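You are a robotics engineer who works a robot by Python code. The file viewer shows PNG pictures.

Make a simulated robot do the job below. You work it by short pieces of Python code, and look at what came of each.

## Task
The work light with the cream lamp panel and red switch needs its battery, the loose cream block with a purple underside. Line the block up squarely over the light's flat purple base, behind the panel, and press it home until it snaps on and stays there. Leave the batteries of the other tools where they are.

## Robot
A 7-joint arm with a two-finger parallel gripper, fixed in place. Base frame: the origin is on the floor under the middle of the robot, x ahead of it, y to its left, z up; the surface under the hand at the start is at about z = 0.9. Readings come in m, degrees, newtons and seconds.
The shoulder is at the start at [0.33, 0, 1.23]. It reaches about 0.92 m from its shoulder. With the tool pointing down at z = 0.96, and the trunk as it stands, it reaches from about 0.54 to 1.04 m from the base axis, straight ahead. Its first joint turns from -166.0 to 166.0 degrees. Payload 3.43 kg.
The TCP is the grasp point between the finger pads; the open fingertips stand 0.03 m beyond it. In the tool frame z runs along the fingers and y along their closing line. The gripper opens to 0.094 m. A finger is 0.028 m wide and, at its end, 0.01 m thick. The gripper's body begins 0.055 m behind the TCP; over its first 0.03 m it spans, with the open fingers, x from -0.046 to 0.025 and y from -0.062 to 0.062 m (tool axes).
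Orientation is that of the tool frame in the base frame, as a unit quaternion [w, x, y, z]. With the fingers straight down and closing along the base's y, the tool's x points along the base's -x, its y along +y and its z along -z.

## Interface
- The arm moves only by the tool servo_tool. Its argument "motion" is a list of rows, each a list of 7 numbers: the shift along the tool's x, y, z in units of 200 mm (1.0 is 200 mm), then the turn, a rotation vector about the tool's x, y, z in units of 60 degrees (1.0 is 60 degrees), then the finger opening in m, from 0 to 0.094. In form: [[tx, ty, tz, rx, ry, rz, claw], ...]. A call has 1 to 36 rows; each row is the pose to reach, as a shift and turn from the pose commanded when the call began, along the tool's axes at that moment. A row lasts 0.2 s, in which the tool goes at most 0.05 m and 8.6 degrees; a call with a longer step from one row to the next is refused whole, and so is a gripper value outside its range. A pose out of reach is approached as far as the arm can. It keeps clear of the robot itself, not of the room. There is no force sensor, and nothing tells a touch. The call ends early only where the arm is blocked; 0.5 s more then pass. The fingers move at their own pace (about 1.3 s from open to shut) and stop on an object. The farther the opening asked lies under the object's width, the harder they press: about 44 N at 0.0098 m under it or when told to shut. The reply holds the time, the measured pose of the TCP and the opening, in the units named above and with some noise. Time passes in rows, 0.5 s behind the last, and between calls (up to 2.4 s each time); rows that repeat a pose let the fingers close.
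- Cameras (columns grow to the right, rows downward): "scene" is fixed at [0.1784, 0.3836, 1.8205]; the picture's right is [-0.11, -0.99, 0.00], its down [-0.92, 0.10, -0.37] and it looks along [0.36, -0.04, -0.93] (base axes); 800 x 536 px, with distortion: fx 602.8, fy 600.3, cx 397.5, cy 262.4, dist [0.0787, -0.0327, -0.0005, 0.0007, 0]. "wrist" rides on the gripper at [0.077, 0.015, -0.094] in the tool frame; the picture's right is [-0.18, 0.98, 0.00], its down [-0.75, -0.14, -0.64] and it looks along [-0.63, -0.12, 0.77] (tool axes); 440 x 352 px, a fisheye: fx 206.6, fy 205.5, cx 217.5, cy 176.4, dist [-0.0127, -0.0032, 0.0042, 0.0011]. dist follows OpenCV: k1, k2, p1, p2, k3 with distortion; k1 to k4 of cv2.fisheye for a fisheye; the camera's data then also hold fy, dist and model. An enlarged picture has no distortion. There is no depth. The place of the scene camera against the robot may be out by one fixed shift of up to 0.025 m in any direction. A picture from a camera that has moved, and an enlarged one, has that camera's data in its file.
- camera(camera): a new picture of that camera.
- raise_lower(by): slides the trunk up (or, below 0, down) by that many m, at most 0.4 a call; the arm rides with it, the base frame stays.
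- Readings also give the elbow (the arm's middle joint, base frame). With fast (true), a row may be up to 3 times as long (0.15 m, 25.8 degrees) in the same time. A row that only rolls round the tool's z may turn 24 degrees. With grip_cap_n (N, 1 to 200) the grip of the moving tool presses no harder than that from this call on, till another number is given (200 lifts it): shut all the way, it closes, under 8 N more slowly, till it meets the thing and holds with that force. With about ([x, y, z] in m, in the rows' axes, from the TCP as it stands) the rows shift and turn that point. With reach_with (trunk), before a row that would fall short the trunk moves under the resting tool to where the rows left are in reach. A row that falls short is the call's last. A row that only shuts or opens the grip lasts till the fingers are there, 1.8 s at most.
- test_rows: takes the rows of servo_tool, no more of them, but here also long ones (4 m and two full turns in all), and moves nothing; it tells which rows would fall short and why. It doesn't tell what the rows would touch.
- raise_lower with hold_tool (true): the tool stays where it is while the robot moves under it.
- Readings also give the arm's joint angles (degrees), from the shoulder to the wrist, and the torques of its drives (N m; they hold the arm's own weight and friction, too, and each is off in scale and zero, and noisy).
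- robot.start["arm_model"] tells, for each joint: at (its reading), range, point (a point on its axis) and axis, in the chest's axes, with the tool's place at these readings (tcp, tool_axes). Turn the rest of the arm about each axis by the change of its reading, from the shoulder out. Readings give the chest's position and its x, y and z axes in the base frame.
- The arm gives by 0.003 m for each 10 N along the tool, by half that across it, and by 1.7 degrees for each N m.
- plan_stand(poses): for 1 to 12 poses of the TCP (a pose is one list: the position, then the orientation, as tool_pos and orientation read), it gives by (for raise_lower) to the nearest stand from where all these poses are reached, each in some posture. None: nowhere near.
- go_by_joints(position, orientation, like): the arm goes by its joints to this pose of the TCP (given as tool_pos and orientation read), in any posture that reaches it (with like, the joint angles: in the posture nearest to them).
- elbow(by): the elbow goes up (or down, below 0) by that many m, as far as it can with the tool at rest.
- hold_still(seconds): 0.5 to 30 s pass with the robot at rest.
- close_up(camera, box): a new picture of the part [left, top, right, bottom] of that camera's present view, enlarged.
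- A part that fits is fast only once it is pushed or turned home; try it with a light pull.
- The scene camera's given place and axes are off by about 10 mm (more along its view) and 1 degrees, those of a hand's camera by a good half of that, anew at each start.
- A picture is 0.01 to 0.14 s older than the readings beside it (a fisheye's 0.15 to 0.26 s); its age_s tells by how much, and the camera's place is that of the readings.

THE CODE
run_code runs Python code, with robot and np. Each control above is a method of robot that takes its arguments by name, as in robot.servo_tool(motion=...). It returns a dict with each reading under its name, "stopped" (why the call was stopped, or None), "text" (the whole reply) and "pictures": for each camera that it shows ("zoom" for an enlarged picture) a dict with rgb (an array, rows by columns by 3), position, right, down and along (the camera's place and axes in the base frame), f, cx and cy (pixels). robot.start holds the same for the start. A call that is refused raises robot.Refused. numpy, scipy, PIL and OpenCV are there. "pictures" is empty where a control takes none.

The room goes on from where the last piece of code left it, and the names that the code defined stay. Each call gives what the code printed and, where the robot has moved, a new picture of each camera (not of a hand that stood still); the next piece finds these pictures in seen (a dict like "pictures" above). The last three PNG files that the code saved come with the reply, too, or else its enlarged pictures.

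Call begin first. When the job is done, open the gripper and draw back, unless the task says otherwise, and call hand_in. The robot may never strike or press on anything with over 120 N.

Request:
begin()

```text
The code runs in /workdir/runs/start0.
clock: 0.0
tool_pos: [0.6516, 0.0633, 1.243]
orientation: [0.0, -0.001, 1.0, 0.001]
grip_width: 0.0938
joint angles: [49.7, 106.9, -65.5, 114.5, -63.7, 103.9, -108.3]
joint torques: [-0.25, 10.25, 9.97, -3.28, 1.19, -0.02, 0.08]
elbow: [0.5848, -0.245, 1.355]
trunk travel left (down, up): [-0.425, 0.185]
chest position: [0.3305, 0.0001, 1.2288]
chest axes: [[1.0, 0.0002, -0.0002], [-0.0002, 1.0, 0.0], [0.0002, 0.0, 1.0]]
at 0 s; pictures: scene, wrist
```

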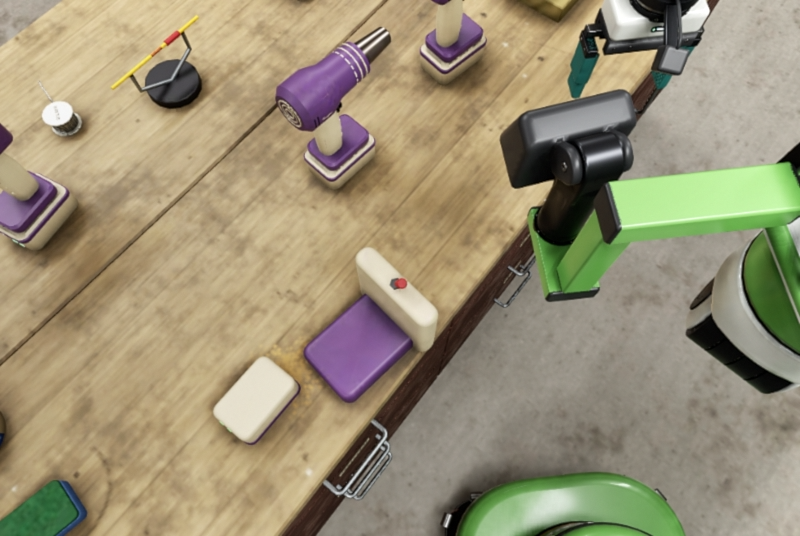

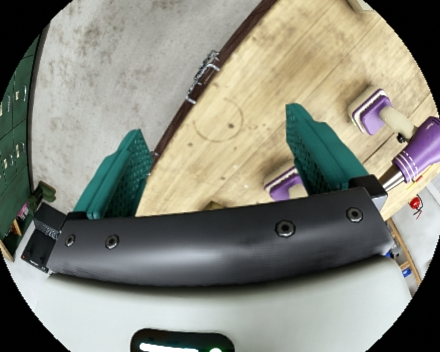

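```python
from PIL import Image
print(robot.start.keys())
print(robot.start['arm_model'])
for k,v in robot.start['pictures'].items():
    print(k,{a:b for a,b in v.items() if a!='rgb'})
r=robot.close_up(camera='scene',box=[190,230,460,460])
Image.fromarray(r['pictures']['zoom']['rgb']).save('a.png')
r=robot.close_up(camera='scene',box=[200,340,320,460])
Image.fromarray(r['pictures']['zoom']['rgb']).save('b.png')
r=robot.close_up(camera='scene',box=[290,240,450,410])
Image.fromarray(r['pictures']['zoom']['rgb']).save('c.png')
print(r['text'])
print({a:b for a,b in r['pictures']['zoom'].items() if a!='rgb'}, r['pictures']['zoom']['rgb'].shape)
```

```text
dict_keys(['stopped', 'text', 'clock', 'tool_pos', 'orientation', 'grip_width', 'joint angles', 'joint torques', 'elbow', 'trunk travel left (down, up)', 'chest position', 'chest axes', 'pictures', 'arm_model'])
{'at': [49.74, 106.93, -65.47, 114.54, -63.72, 103.86, -108.28], 'range': [[-164.0, 164.0], [-66.0, 124.0], [-147.0, 147.0], [2.0, 147.0], [-164.0, 164.0], [-115.0, 115.0], [-172.0, 172.0]], 'point': [[-0.0003, 0.0, 0.1003], [-0.0002, 0.0, 0.0003], [0.0686, -0.0812, 0.0327], [0.2522, -0.2453, 0.1233], [0.3149, -0.1626, 0.1647], [0.3214, 0.0639, 0.2185], [0.3215, 0.064, 0.1485]], 'axis': [[0.0002, 0.0, -1.0], [-0.7631, -0.6463, -0.0001], [0.6182, -0.73, 0.2914], [-0.4882, -0.066, 0.8702], [0.3036, 0.922, 0.2403], [-0.9498, 0.3129, -0.0003], [0.0006, 0.0006, -1.0]], 'slides': [False, False, False, False, False, False, False], 'tcp': [0.3216, 0.0641, 0.0135], 'tool_axes': [[-1.0, -0.0008, -0.0006], [-0.0008, 1.0, 0.0006], [0.0006, 0.0006, -1.0]]}
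scene {'position': array([0.1784, 0.3836, 1.8205]), 'right': array([-0.1128, -0.9936,  0.    ]), 'down': array([-0.9243,  0.1049, -0.367 ]), 'along': array([ 0.3646, -0.0414, -0.9302]), 'f': 602.8, 'cx': 397.5, 'cy': 262.4, 'fy': 600.3, 'dist': array([ 0.0787, -0.0327, -0.0005,  0.0007,  0.    ]), 'model': 'radial', 'age_s': 0.084}
wrist {'position': array([0.5747, 0.078 , 1.3358]), 'right': array([1.825e-01, 9.832e-01, 5.000e-04]), 'down': array([ 0.7533, -0.1401,  0.6426]), 'along': array([ 0.6319, -0.1169, -0.7662]), 'f': 206.6, 'cx': 217.5, 'cy': 176.4, 'fy': 205.5, 'dist': array([-0.0127, -0.0032,  0.0042,  0.0011]), 'model': 'fisheye', 'age_s': 0.172}
3.16 times; it has an f, cx and cy of its own
{'position': array([0.1784, 0.3836, 1.8205]), 'right': array([-0.1128, -0.9936,  0.    ]), 'down': array([-0.9243,  0.1049, -0.367 ]), 'along': array([ 0.3646, -0.0414, -0.9302]), 'f': 1905.2, 'cx': 486.5, 'cy': 71.0, 'age_s': 0.084} (538, 800, 3)
at 0 s; pictures: a.png, b.png, c.png
```

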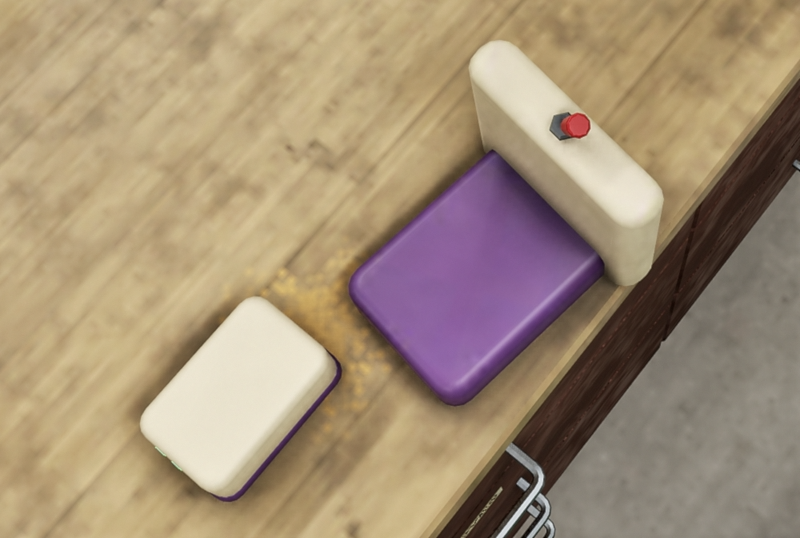

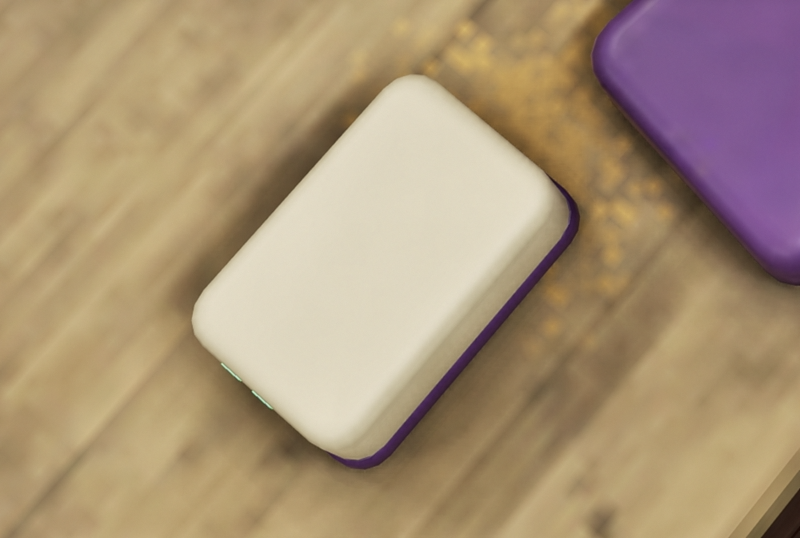

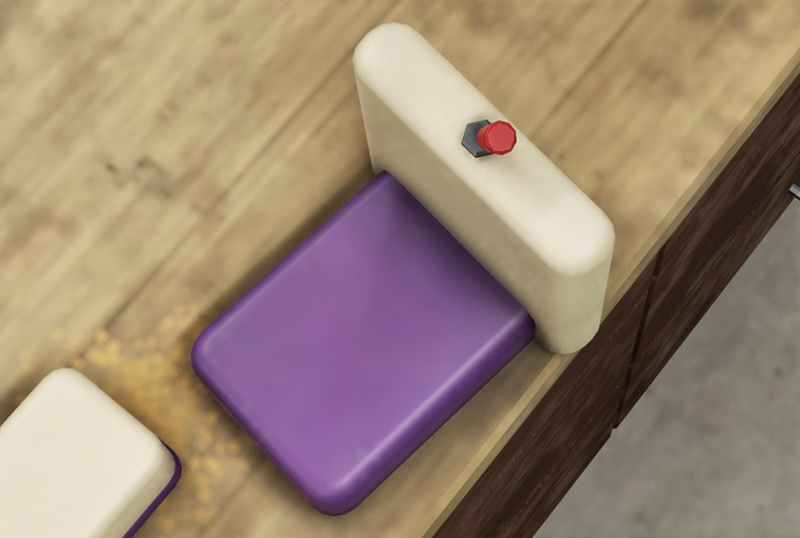

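```python
import cv2
from scipy.spatial.transform import Rotation as Rot
def ray(c,u,v):
    p=np.array([[[u,v]]],float)
    K=np.array([[c['f'],0,c['cx']],[0,c.get('fy',c['f']),c['cy']],[0,0,1]])
    if c.get('model')=='fisheye':
        x,y=cv2.fisheye.undistortPoints(p,K,np.array(c['dist'],float))[0,0]
    elif c.get('dist') is not None:
        x,y=cv2.undistortPoints(p,K,np.array(c['dist'],float))[0,0]
    else:
        x,y=(u-c['cx'])/c['f'],(v-c['cy'])/c['f']
    d=x*np.array(c['right'])+y*np.array(c['down'])+np.array(c['along'])
    return d/np.linalg.norm(d)
def onz(c,u,v,z):
    d=ray(c,u,v);p=np.array(c['position']);return p+d*(z-p[2])/d[2]
def proj(c,P):
    P=np.atleast_2d(P)-np.array(c['position'])
    Q=np.stack([P@np.array(c['right']),P@np.array(c['down']),P@np.array(c['along'])],1)
    K=np.array([[c['f'],0,c['cx']],[0,c.get('fy',c['f']),c['cy']],[0,0,1]])
    if c.get('model')=='fisheye':
        r=np.hypot(Q[:,0],Q[:,1]);th=np.arctan2(r,Q[:,2]);k=c['dist']
        td=th*(1+k[0]*th**2+k[1]*th**4+k[2]*th**6+k[3]*th**8)
        return np.stack([K[0,0]*td*Q[:,0]/r+K[0,2],K[1,1]*td*Q[:,1]/r+K[1,2]],1)
    D=np.array(c['dist'],float) if c.get('dist') is not None else np.zeros(5)
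    return cv2.projectPoints(Q,np.zeros(3),np.zeros(3),K,D)[0][:,0]
np.set_printoptions(precision=4,suppress=True)
S=robot.start['pictures']['scene']
for n,(u,v,z) in dict(bt=(262,354,.94),br=(301,384,.94),bb=(248,441,.94),bl=(211,411,.94),
   p1=(365,293,.92),p2=(414,337,.92),p3=(349,402,.92),p4=(301,351,.92),panelbottom=(425,351,.9),paneltop=(399,284,1.0)).items():
    print(n,onz(S,u,v,z))
for i,b in enumerate([[270,60,410,200],[390,0,510,100],[0,150,110,260]]):
    r=robot.close_up(camera='scene',box=b)
    Image.fromarray(r['pictures']['zoom']['rgb']).save('abc'[i]+'.png')
```

```text
bt [0.4012 0.5593 0.94  ]
br [0.3504 0.5047 0.94  ]
bb [0.2802 0.5816 0.94  ]
bl [0.3274 0.6327 0.94  ]
p1 [0.4855 0.4002 0.92  ]
p2 [0.4061 0.3324 0.92  ]
p3 [0.32   0.4391 0.92  ]
p4 [0.404  0.5049 0.92  ]
panelbottom [0.3872 0.317  0.9   ]
paneltop [0.4663 0.3487 1.    ]
at 0 s; pictures: a.png, b.png, c.png
```

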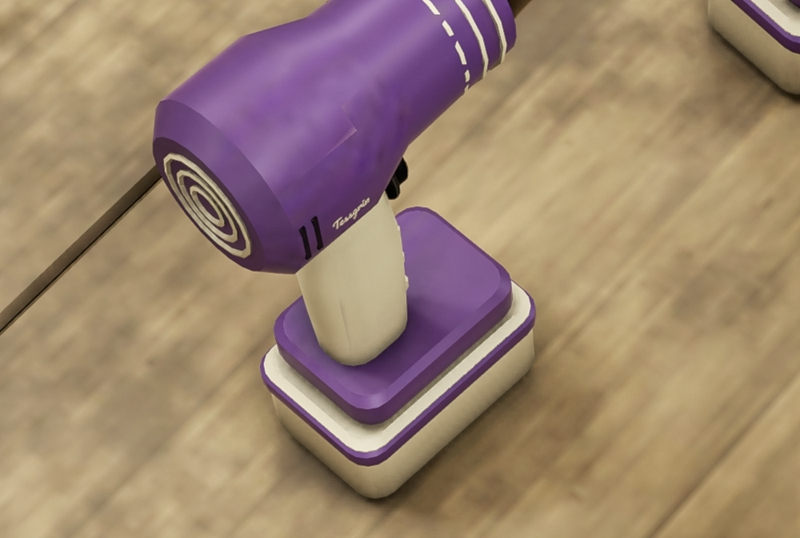

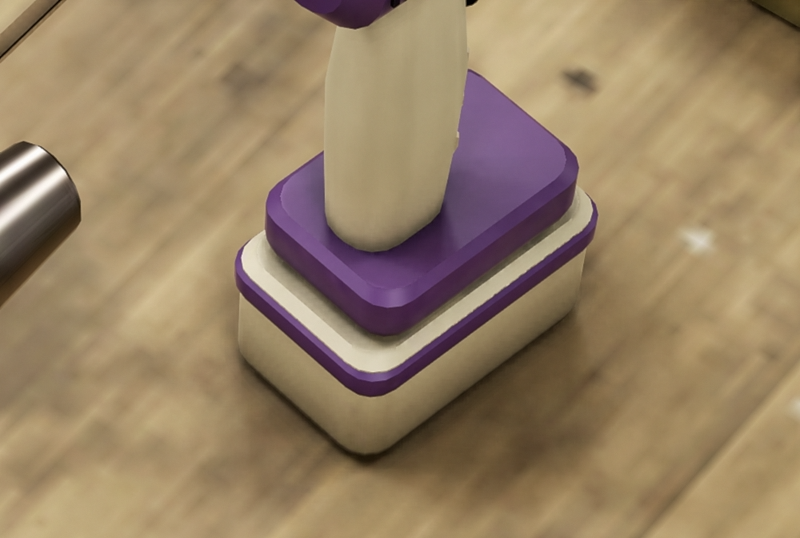

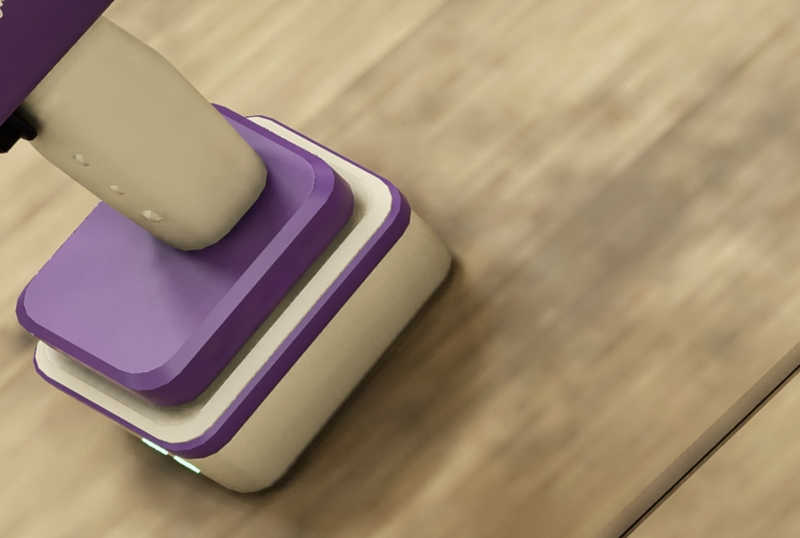

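```python
def q2R(q): return Rot.from_quat([q[1],q[2],q[3],q[0]])
def R2q(R):
    q=R.as_quat(); return [q[3],q[0],q[1],q[2]]
def down(ang):  # ang: direction of tool x in base, deg
    a=np.radians(ang); x=np.array([np.cos(a),np.sin(a),0]); z=np.array([0,0,-1.]); y=np.cross(z,x)
    return Rot.from_matrix(np.stack([x,y,z],1))
state={'p':np.array(robot.start['tool_pos']),'R':q2R(robot.start['orientation']),'g':0.094}
def rows_to(p,R,g=None,step=0.04,astep=7,extra=0,p0=None,R0=None):
    p0=state['p'] if p0 is None else p0; R0=state['R'] if R0 is None else R0
    g=state['g'] if g is None else g
    d=R0.inv().apply(np.array(p)-p0); rv=np.degrees((R0.inv()*R).as_rotvec())
    n=int(max(1,np.ceil(np.linalg.norm(d)/step),np.ceil(np.linalg.norm(rv)/astep)))
    rows=[[*(d*i/n/0.2),*(rv*i/n/60),g] for i in range(1,n+1)]
    rows+= [rows[-1]]*extra
    return [[float(x) for x in r] for r in rows]
def show(r):
    print({k:r[k] for k in ['stopped','clock','tool_pos','orientation','grip_width','joint angles','joint torques','elbow'] if k in r})
def move(p,R=None,g=None,step=0.04,astep=7,extra=0,**kw):
    R=state['R'] if R is None else R
    rows=rows_to(p,R,g,step,astep,extra)
    r=robot.servo_tool(motion=rows,**kw)
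    if g is not None: state['g']=g
    state['p']=np.array(p,float);state['R']=R
    if r['stopped'] or np.linalg.norm(np.array(r['tool_pos'])-state['p'])>0.01:
        print('!!',r['text'])
    show(r); state['last']=r
    return r
for ang in (132,-48):
    poses=[[0.34,0.57,0.93,*R2q(down(ang))],[0.40,0.42,0.95,*R2q(down(ang))],[0.36,0.52,1.15,*R2q(down(ang))]]
    poses=[[float(x) for x in p] for p in poses]
    print(robot.plan_stand(poses=poses)['text'])
    print(robot.test_rows(motion=rows_to([0.36,0.52,1.2],down(ang)))['text'])
```

```text
by: 0.0
would fall short: row 2, 3, 4, 5, 6, 7, 8, 9, 10, 11, 12, 13, 14 (row 2: the arm would meet the robot's body; short by 0.015 m and 1.0 degrees; another posture of the arm reaches the last pose; with reach_with the robot looks for a place from which the rows are in reach)
by: 0.0
would fall short: row 5, 6, 7, 8, 9, 10, 11, 12, 13, 14, 15, 16, 17, 18, 19 (row 5: the arm would meet the robot's body; short by 0.023 m and 5.0 degrees; another posture of the arm reaches the last pose; with reach_with the robot looks for a place from which the rows are in reach)
at 0 s; pictures: scene, wrist
```

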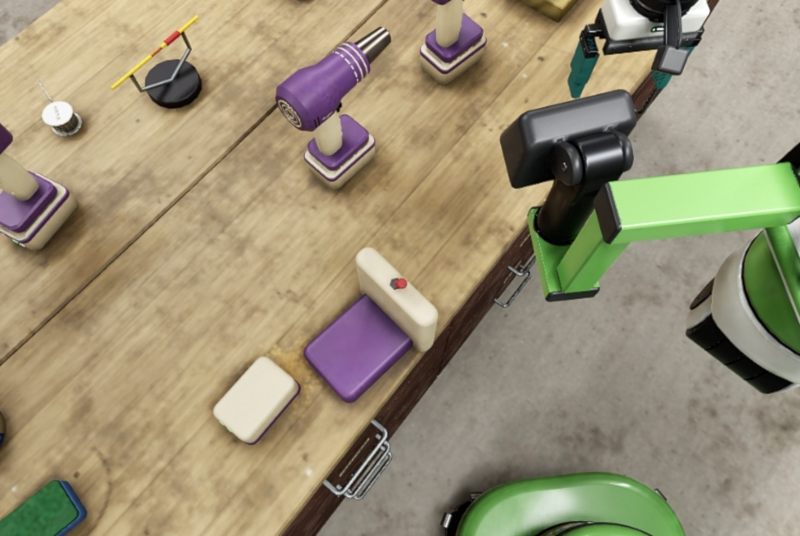

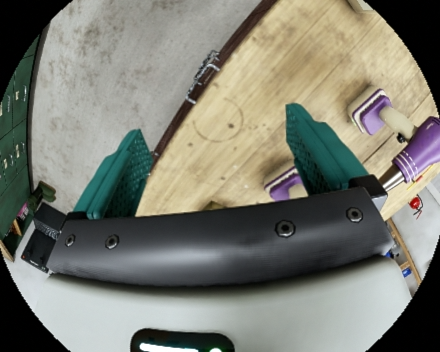

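```python
def path_rows(wps,g=None,step=0.04,astep=7):
    p0,R0=state['p'],state['R']; g=state['g'] if g is None else g
    rows=[];pp,Rp=p0,R0
    for p,R in wps:
        p=np.array(p,float); rv=(Rp.inv()*R).as_rotvec()
        n=int(max(1,np.ceil(np.linalg.norm(p-pp)/step),np.ceil(np.degrees(np.linalg.norm(rv))/astep)))
        for i in range(1,n+1):
            pi=pp+(p-pp)*i/n; Ri=Rp*Rot.from_rotvec(rv*i/n)
            rows.append([float(x) for x in [*(R0.inv().apply(pi-p0)/0.2),*(np.degrees((R0.inv()*Ri).as_rotvec())/60),g]])
        pp,Rp=p,R
    return rows
for wps in ([([0.78,0.1,1.26],down(180)),([0.75,0.35,1.26],down(170)),([0.55,0.55,1.26],down(150)),([0.36,0.56,1.2],down(132))],
            [([0.78,0.1,1.26],down(180)),([0.75,0.35,1.26],down(180)),([0.55,0.55,1.26],down(180)),([0.36,0.56,1.15],down(180))],
            [([0.78,0.1,1.26],down(200)),([0.75,0.35,1.26],down(230)),([0.55,0.55,1.26],down(270)),([0.36,0.56,1.15],down(312))]):
    rows=path_rows(wps);print(len(rows),robot.test_rows(motion=rows)['text'])
print(onz(S,340,150,.94),onz(S,450,45,.94),onz(S,25,205,.94))
W=robot.start['pictures']['wrist']
def tri(obs):
    A=np.zeros((3,3));b=np.zeros(3)
    for c,u,v in obs:
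        d=ray(c,u,v);M=np.eye(3)-np.outer(d,d);A+=M;b+=M@np.array(c['position'])
    P=np.linalg.solve(A,b)
    return P,[np.linalg.norm(np.cross(P-np.array(c['position']),ray(c,u,v))) for c,u,v in obs]
print(tri([(S,340,150),(W,372,110)]), tri([(S,350,62),(W,412,168)]))
```

```text
24 would fall short: row 17, 18, 19, 20, 21, 22, 23, 24 (row 17: the arm would meet the robot's body; short by 0.023 m and 2.0 degrees; another posture of the arm reaches the last pose; with reach_with the robot looks for a place from which the rows are in reach)
25 would fall short: row 17, 18, 19, 20, 21, 22, 23, 24, 25 (row 17: the arm would meet the robot's body; short by 0.023 m and 0.0 degrees; another posture of the arm reaches the last pose; with reach_with the robot looks for a place from which the rows are in reach)
25 would fall short: row 17, 18, 19, 20, 21, 22, 23, 24, 25 (row 17: the arm would meet the robot's body; short by 0.022 m and 3.0 degrees; another posture of the arm reaches the last pose; with reach_with the robot looks for a place from which the rows are in reach)
[0.7381 0.4178 0.94  ] [0.9347 0.2022 0.94  ] [0.6883 0.9228 0.94  ]
(array([0.7507, 0.4198, 0.9393]), [np.float64(0.010346515022789372), np.float64(0.01034651502278933)]) (array([0.768 , 0.3838, 1.1358]), [np.float64(0.01120708249486574), np.float64(0.011207082494865728)])
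at 0 s; pictures: scene, wrist
```

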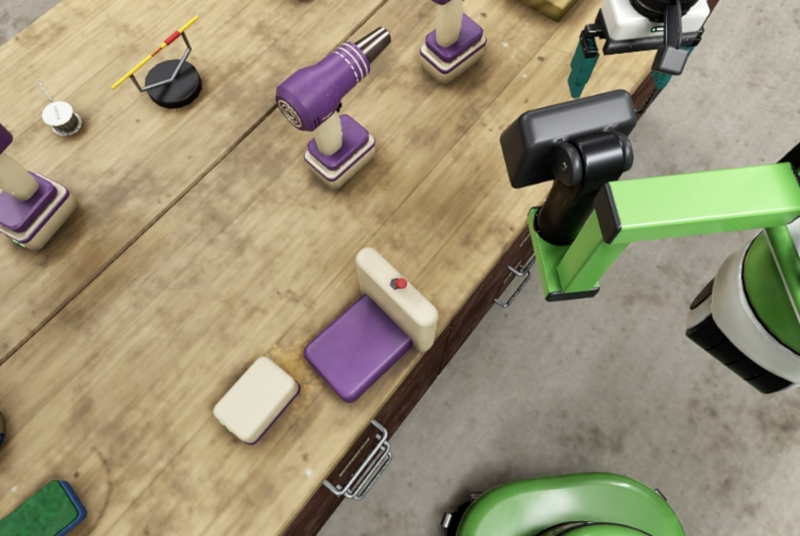

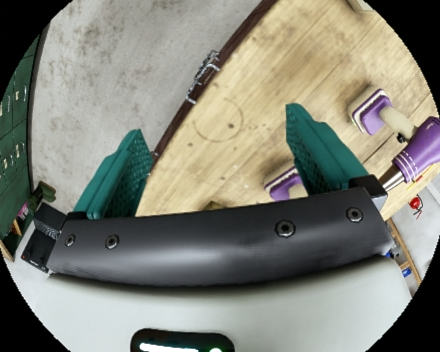

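```python
r=robot.raise_lower(by=0.15,hold_tool=True);print(r['text'])
state['p']=np.array(r['tool_pos']);state['R']=q2R(r['orientation'])
for wps in ([([0.75,0.1,1.25],down(180)),([0.7,0.35,1.25],down(170)),([0.53,0.53,1.24],down(150)),([0.36,0.56,1.15],down(132))],
            [([0.75,0.1,1.25],down(180)),([0.7,0.35,1.25],down(170)),([0.53,0.53,1.24],down(150)),([0.45,0.55,1.12],down(132)),([0.34,0.57,0.95],down(132))],
            ):
    rows=path_rows(wps);print(len(rows),robot.test_rows(motion=rows)['text'])
```

```text
clock: 2.9
tool_pos: [0.6529, 0.0643, 1.2416]
orientation: [0.0, -0.001, 1.0, 0.001]
grip_width: 0.0938
joint angles: [50.2, 94.9, -81.6, 124.7, -81.1, 94.0, -104.9]
joint torques: [0.27, 11.05, 10.79, -1.01, 1.35, 0.0, 0.06]
elbow: [0.5953, -0.261, 1.4191]
trunk travel left (down, up): [-0.575, 0.035]
chest position: [0.3311, 0.0005, 1.3807]
chest axes: [[1.0, 0.0, -0.0003], [0.0, 1.0, 0.0], [0.0003, 0.0, 1.0]]
22 every row is in reach
27 every row is in reach
at 3 s; pictures: scene, wrist
```

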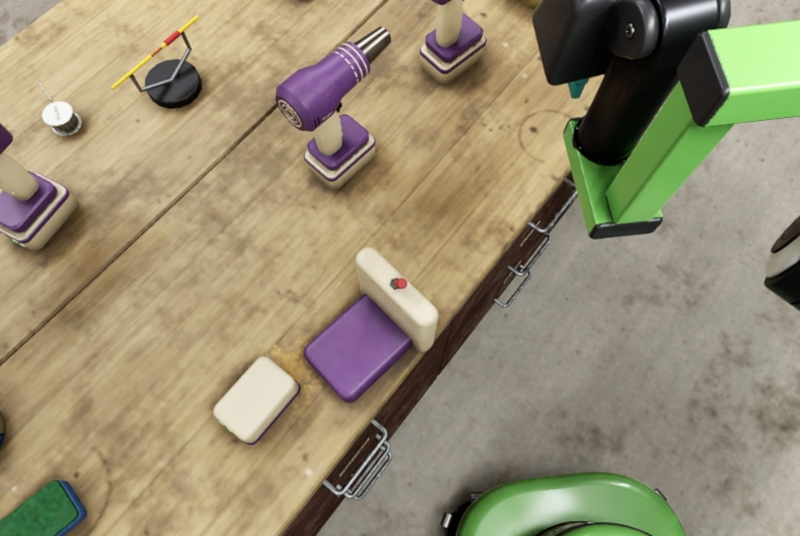

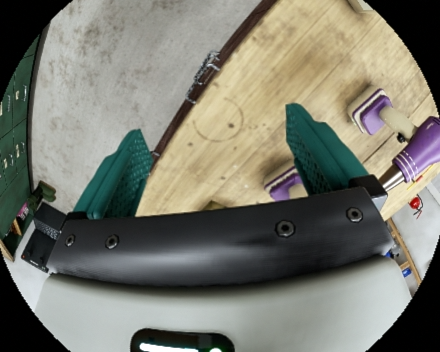

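```python
def path(wps,g=None,step=0.04,astep=7,extra=0,**kw):
    rows=path_rows(wps,g,step,astep); rows+=[rows[-1]]*extra
    t=robot.test_rows(motion=rows)['text']
    if 'every row is in reach' not in t:
        print('NOT MOVED',t);return None
    r=robot.servo_tool(motion=rows,**kw)
    if g is not None: state['g']=g
    state['p']=np.array(wps[-1][0],float);state['R']=wps[-1][1]
    if r['stopped'] or np.linalg.norm(np.array(r['tool_pos'])-state['p'])>0.01:
        print('!!',r['text'])
    show(r); state['last']=r
    return r
r=path([([0.73,0.1,1.26],down(180)),([0.67,0.35,1.26],down(170)),([0.53,0.52,1.25],down(150)),([0.40,0.50,1.15],down(132))])
```

```text
{'stopped': None, 'clock': 7.6, 'tool_pos': [0.3987, 0.4997, 1.1483], 'orientation': [0.003, 0.405, 0.914, -0.001], 'grip_width': 0.0938, 'joint angles': [-35.9, 90.3, -94.5, 89.3, -89.7, 85.8, -6.9], 'joint torques': [0.12, 14.5, 12.59, -0.64, 1.27, -0.06, 0.07], 'elbow': [0.6101, 0.2458, 1.3818]}
at 8 s; pictures: scene, wrist
```

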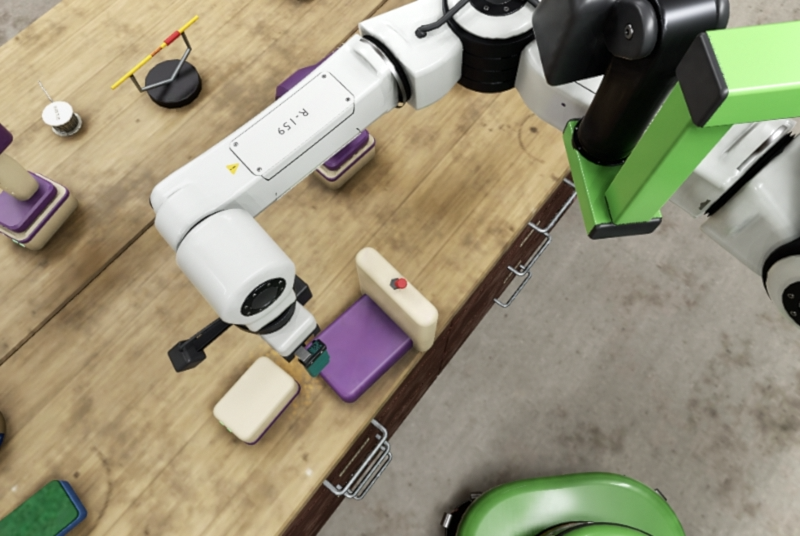

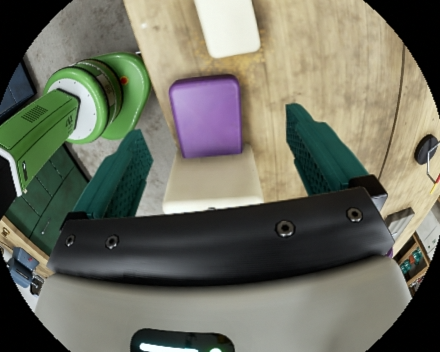

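```python
views={}
def snap(name,box=None,cam='wrist',save=True):
    r=robot.camera(camera=cam) if box is None else robot.close_up(camera=cam,box=box)
    c=r['pictures'][cam if box is None else 'zoom']
    c=dict(c);c['tool_p']=np.array(state['last']['tool_pos']);c['tool_q']=state['last']['orientation']
    views[name]=c
    if save: Image.fromarray(c['rgb']).save(name+'.png')
    return c
snap('w1',save=False);snap('s1',cam='scene',save=False)
c=snap('z1',[120,40,300,220]);print({a:b for a,b in c.items() if a!='rgb'},c['rgb'].shape)
r=move([0.32,0.59,1.12],down(132),extra=2)
snap('w2',save=False);snap('s2',cam='scene',save=False)
c=snap('z2',[120,20,320,220]);print({a:b for a,b in c.items() if a!='rgb'},c['rgb'].shape)
```

```text
{'position': array([0.3581, 0.5674, 1.241 ]), 'right': array([0.8527, 0.5223, 0.0011]), 'down': array([ 0.3977, -0.6509,  0.6467]), 'along': array([ 0.3384, -0.551 , -0.7628]), 'f': 388.1, 'cx': 241.6, 'cy': 344.4, 'age_s': 0.202, 'tool_p': array([0.3987, 0.4997, 1.1483]), 'tool_q': [0.003, 0.405, 0.914, -0.001]} (440, 440, 3)
{'stopped': None, 'clock': 9.0, 'tool_pos': [0.3177, 0.5895, 1.1202], 'orientation': [0.003, 0.406, 0.914, -0.003], 'grip_width': 0.0938, 'joint angles': [-54.9, 84.2, -89.4, 66.5, -95.6, 88.6, -10.8], 'joint torques': [0.43, 15.88, 11.68, -0.11, 1.03, -0.18, 0.09], 'elbow': [0.5107, 0.3252, 1.3406]}
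{'position': array([0.2765, 0.6571, 1.2133]), 'right': array([ 0.8528,  0.5222, -0.0007]), 'down': array([ 0.3985, -0.6498,  0.6472]), 'along': array([ 0.3376, -0.5523, -0.7623]), 'f': 318.0, 'cx': 213.0, 'cy': 356.2, 'age_s': 0.2, 'tool_p': array([0.3177, 0.5895, 1.1202]), 'tool_q': [0.003, 0.406, 0.914, -0.003]} (440, 440, 3)
at 9 s; pictures: scene, wrist, z1.png, z2.png
```

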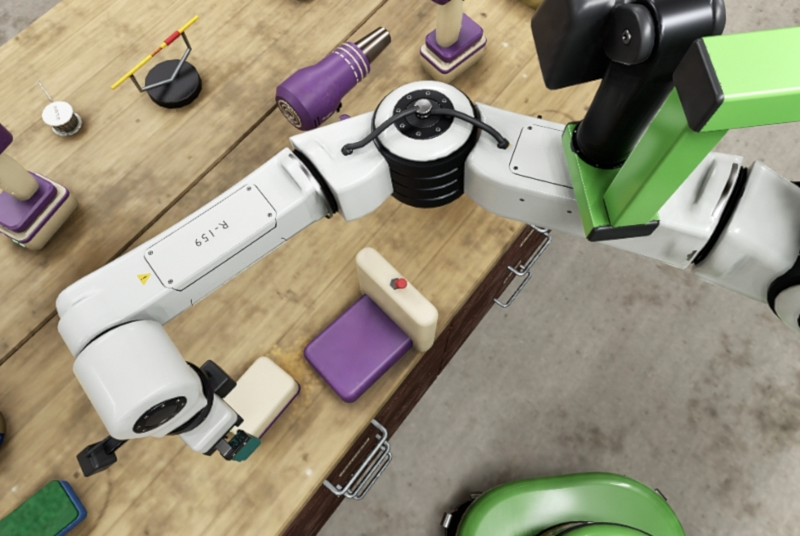

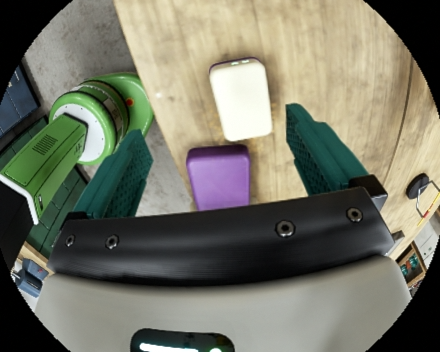

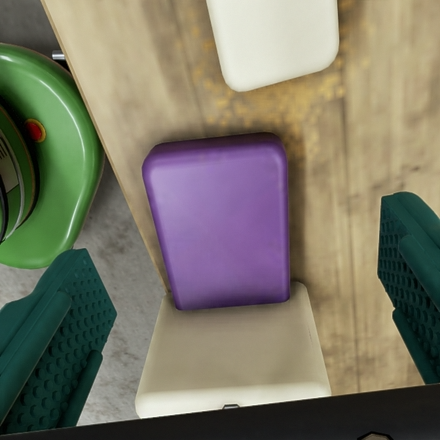

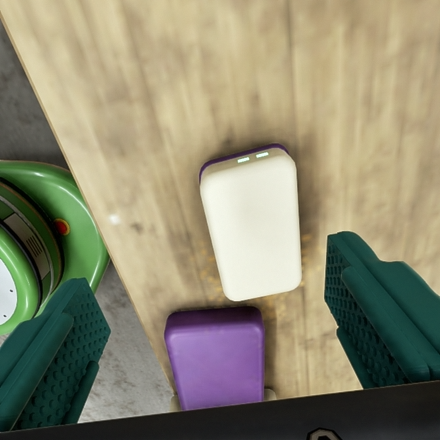

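```python
def grab(tag):
    r=robot.hold_still(seconds=0.5); state['last']=r
    snap('w'+tag,save=False)
    snap('z'+tag,[110,10,330,230],save=True)
    snap('zu'+tag,[150,20,290,160],save=False)
    snap('zd'+tag,[150,90,290,230],save=False)
grab('2')
r=path([([0.37,0.51,1.12],down(180))]);grab('3')
r=path([([0.36,0.50,1.12],down(222))]);grab('4')
r=path([([0.385,0.49,1.12],down(290))]);grab('5')
```

```text
{'stopped': None, 'clock': 11.5, 'tool_pos': [0.3689, 0.51, 1.1195], 'orientation': [0.001, 0.0, 1.0, 0.0], 'grip_width': 0.0938, 'joint angles': [-39.7, 83.8, -91.2, 87.6, -96.3, 88.6, -52.6], 'joint torques': [-0.68, 13.95, 11.99, -0.35, 1.3, 0.01, 0.06], 'elbow': [0.5897, 0.2667, 1.3363]}
{'stopped': None, 'clock': 13.8, 'tool_pos': [0.3607, 0.4987, 1.1216], 'orientation': [0.001, -0.357, 0.934, 0.001], 'grip_width': 0.0938, 'joint angles': [-39.6, 85.1, -92.9, 90.0, -95.0, 87.1, -91.9], 'joint torques': [-0.54, 13.89, 12.75, -0.36, 1.3, -0.04, 0.03], 'elbow': [0.589, 0.2627, 1.3446]}
{'stopped': None, 'clock': 16.7, 'tool_pos': [0.3849, 0.489, 1.1199], 'orientation': [-0.001, 0.818, -0.576, 0.002], 'grip_width': 0.0938, 'joint angles': [-36.0, 86.5, -94.6, 91.8, -93.9, 85.5, -161.6], 'joint torques': [-0.51, 13.3, 12.43, -0.57, 1.23, -0.03, 0.12], 'elbow': [0.6064, 0.2485, 1.3549]}
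at 17 s; pictures: scene, wrist, z3.png, z4.png, z5.png
```

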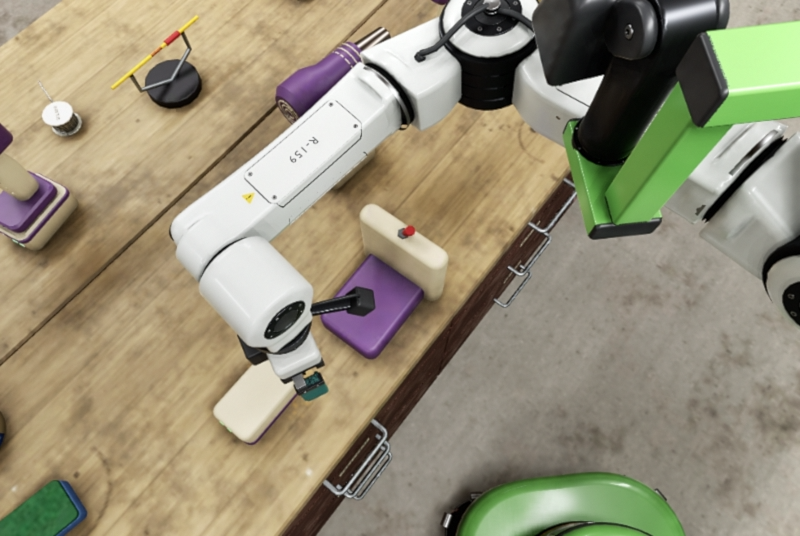

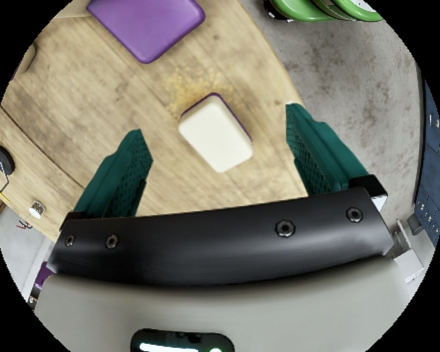

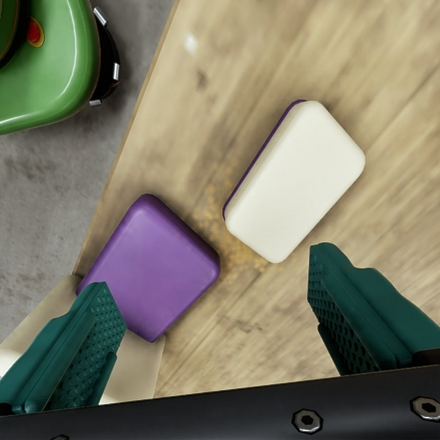

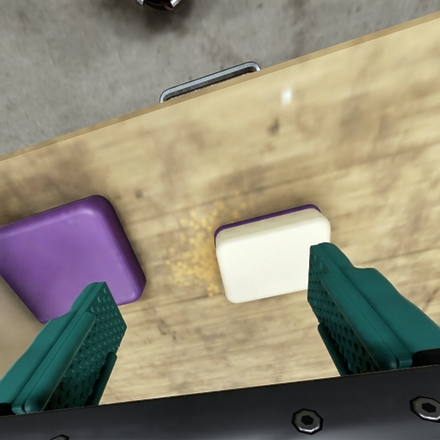

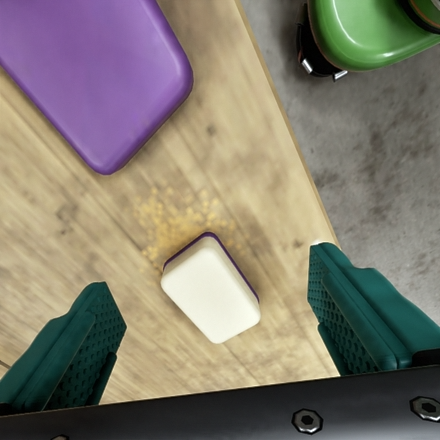

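```python
c=snap('sA',[280,170,480,400],cam='scene')
r=robot.hold_still(seconds=1.0); print(r['text'])
c=snap('sB',[280,170,480,400],cam='scene')
Image.fromarray(np.concatenate([views[k]['rgb'] for k in ['w3','w4','w5']],1)).save('ws.png')
```

```text
clock: 18.2
tool_pos: [0.3848, 0.4892, 1.1195]
orientation: [-0.001, 0.82, -0.573, 0.001]
grip_width: 0.0938
joint angles: [-36.1, 86.4, -94.6, 91.7, -93.9, 85.5, -162.1]
joint torques: [-0.1, 13.41, 12.26, -0.39, 1.18, -0.02, 0.07]
elbow: [0.6066, 0.2446, 1.3561]
trunk travel left (down, up): [-0.575, 0.035]
chest position: [0.3294, 0.0009, 1.381]
chest axes: [[1.0, 0.0, -0.0002], [0.0, 1.0, -0.0002], [0.0002, 0.0002, 1.0]]
at 18 s; pictures: scene, wrist, sA.png, sB.png, ws.png
```

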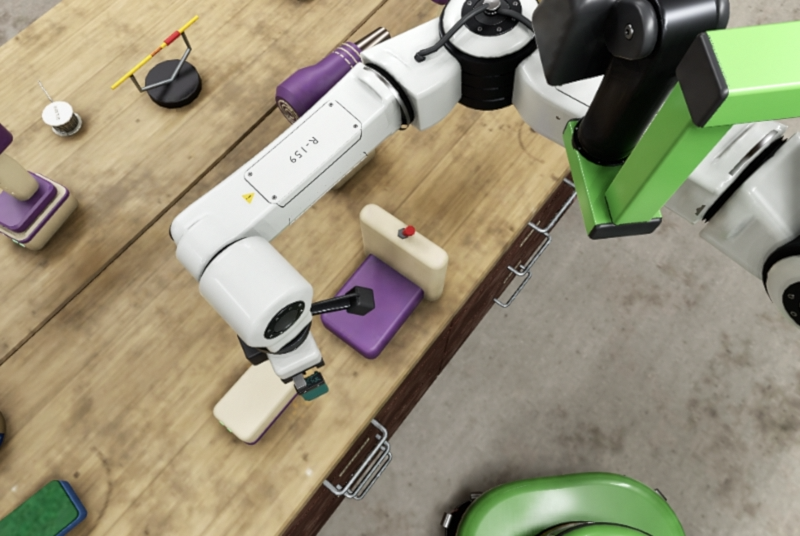

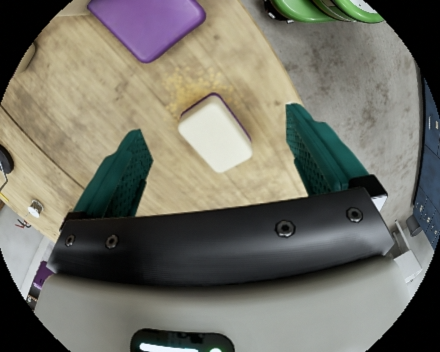

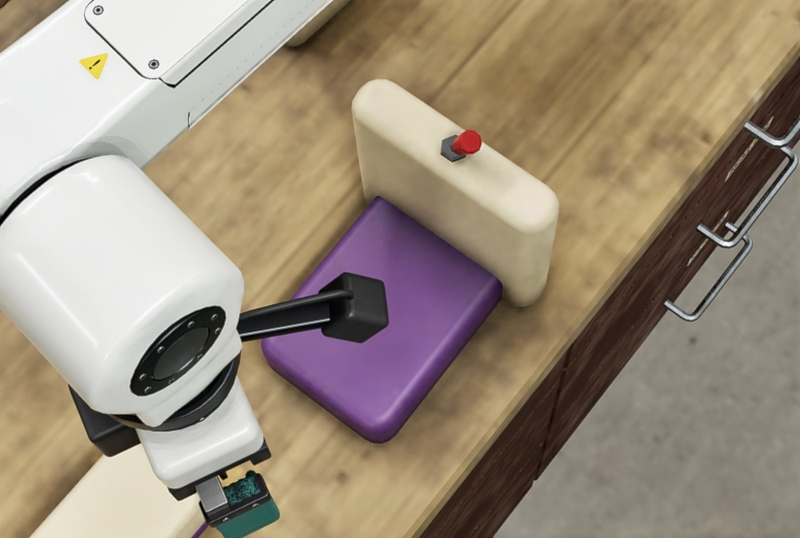

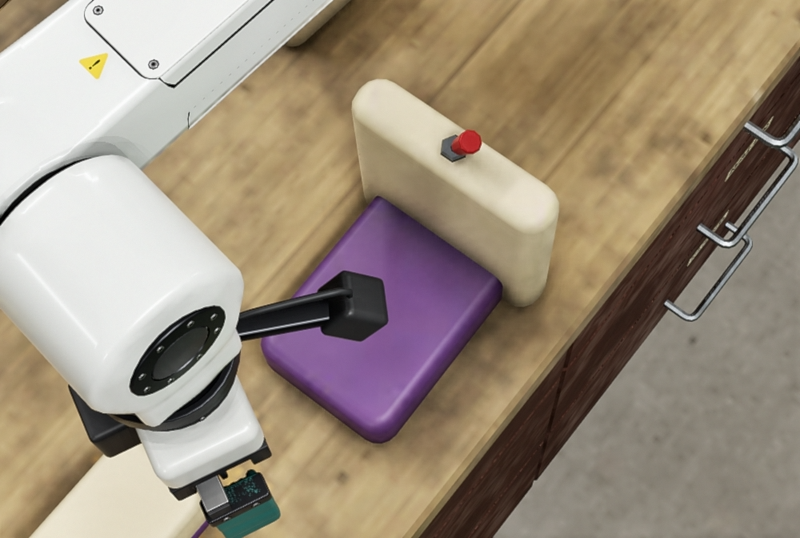

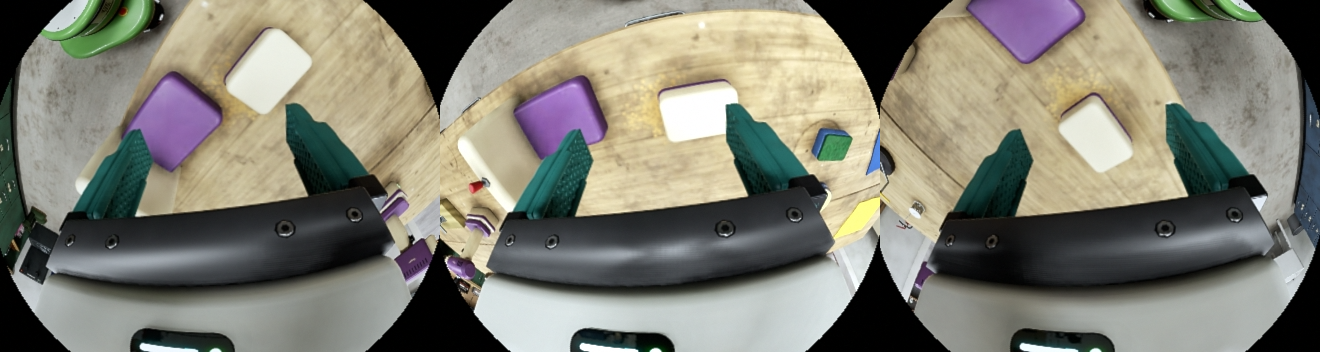

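```python
def ortho(c,z,x0=0.22,x1=0.62,y0=0.24,y1=0.68,res=0.001):
    xs=np.arange(x1,x0,-res);ys=np.arange(y1,y0,-res)
    X,Y=np.meshgrid(xs,ys,indexing='ij')
    P=np.stack([X.ravel(),Y.ravel(),np.full(X.size,z)],1)
    uv=projf(c,P).astype(np.float32).reshape(*X.shape,2)
    return cv2.remap(c['rgb'],uv[...,0],uv[...,1],cv2.INTER_CUBIC)
def projf(c,P):
    P=np.atleast_2d(P)-np.array(c['position'])
    Q=np.stack([P@np.array(c['right']),P@np.array(c['down']),P@np.array(c['along'])],1)
    fx,fy=c['f'],c.get('fy',c['f'])
    if c.get('model')=='fisheye':
        r=np.hypot(Q[:,0],Q[:,1])+1e-12;th=np.arctan2(r,Q[:,2]);k=c['dist']
        td=th*(1+k[0]*th**2+k[1]*th**4+k[2]*th**6+k[3]*th**8)
        return np.stack([fx*td*Q[:,0]/r+c['cx'],fy*td*Q[:,1]/r+c['cy']],1)
    zz=np.maximum(Q[:,2],1e-3)
    x=Q[:,0]/zz;y=Q[:,1]/zz
    if c.get('dist') is not None:
        k1,k2,p1,p2,k3=c['dist'];r2=x*x+y*y;f=1+k1*r2+k2*r2*r2+k3*r2**3
        x,y=x*f+2*p1*x*y+p2*(r2+2*x*x),y*f+p1*(r2+2*y*y)+2*p2*x*y
    return np.stack([fx*x+c['cx'],fy*y+c['cy']],1)
snap('s5',cam='scene',save=False)
ims=[ortho(views[k],0.92) for k in ['w1','w2','w3','w4','w5','s5']]
Image.fromarray(np.concatenate([np.concatenate(ims[:3],1),np.concatenate(ims[3:],1)],0)).save('o.png')
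print('nut',tri([(views['s1'],395,284),(views['z1'],232,409)]))
print('switch',tri([(views['s5'],410,231),(views['w4'],34,187)]), tri([(views['s1'],401,283),(views['w4'],34,187)]))
```

```text
nut (array([0.4659, 0.358 , 1.0358]), [np.float64(0.01111609957201691), np.float64(0.011116099572016775)])
switch (array([0.5107, 0.3313, 1.0871]), [np.float64(0.002587891799500719), np.float64(0.0025878917995006533)]) (array([0.4314, 0.3631, 1.1272]), [np.float64(0.01428096649421602), np.float64(0.014280966494216042)])
at 18 s; pictures: o.png
```

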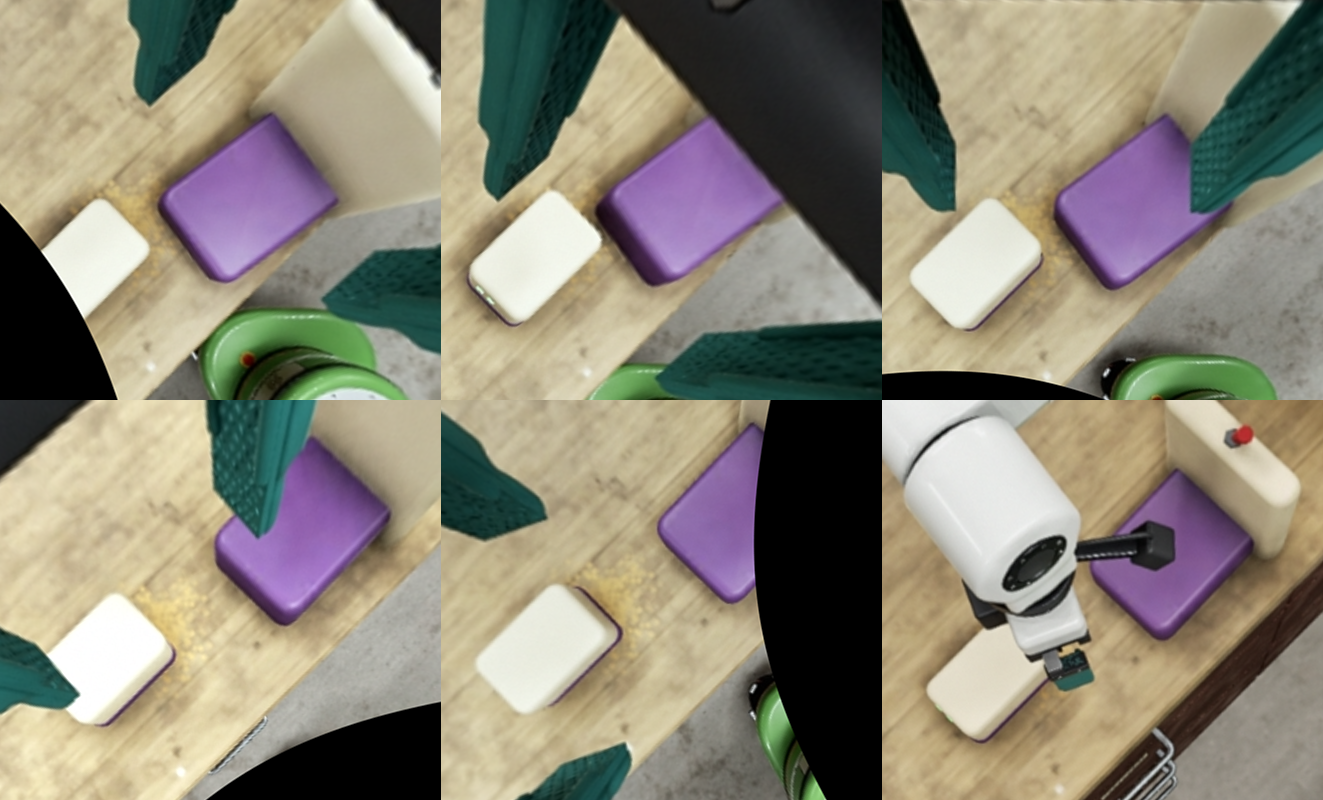

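```python
r=path([([0.42,0.45,1.14],down(215)),([0.43,0.47,1.14],down(142))]);grab('6')
r=path([([0.42,0.52,1.13],down(90))]);grab('7')
r=path([([0.39,0.53,1.10],down(50))]);grab('8')
r=path([([0.37,0.53,1.08],down(135))]);grab('9')
snap('s9',cam='scene',save=False)
```

```text
{'stopped': None, 'clock': 23.1, 'tool_pos': [0.4298, 0.4695, 1.1408], 'orientation': [0.0, 0.327, 0.945, 0.0], 'grip_width': 0.0938, 'joint angles': [-28.9, 84.5, -90.3, 94.9, -95.5, 90.1, -18.1], 'joint torques': [0.31, 13.3, 12.25, -0.12, 1.13, -0.14, 0.01], 'elbow': [0.6365, 0.211, 1.3494]}
{'stopped': None, 'clock': 25.7, 'tool_pos': [0.4194, 0.5202, 1.1291], 'orientation': [0.002, 0.708, 0.706, -0.001], 'grip_width': 0.0938, 'joint angles': [-36.2, 83.2, -89.4, 83.4, -96.8, 90.0, 29.7], 'joint torques': [0.13, 13.94, 11.93, -0.23, 1.05, -0.14, 0.05], 'elbow': [0.6044, 0.2481, 1.3421]}
{'stopped': None, 'clock': 27.9, 'tool_pos': [0.3905, 0.5301, 1.0993], 'orientation': [0.001, 0.907, 0.422, -0.003], 'grip_width': 0.0938, 'joint angles': [-40.3, 79.3, -89.0, 80.9, -100.4, 89.4, 71.1], 'joint torques': [-0.25, 14.16, 12.51, 0.51, 1.11, -0.08, 0.02], 'elbow': [0.5836, 0.2639, 1.3185]}
{'stopped': None, 'clock': 31.7, 'tool_pos': [0.3688, 0.531, 1.0826], 'orientation': [0.002, 0.384, 0.923, -0.001], 'grip_width': 0.0938, 'joint angles': [-42.6, 80.6, -93.6, 80.7, -98.8, 85.2, -10.9], 'joint torques': [-0.09, 14.68, 12.09, 0.52, 1.2, -0.06, 0.11], 'elbow': [0.5766, 0.2746, 1.3213]}
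at 32 s; pictures: scene, wrist, z7.png, z8.png, z9.png
```

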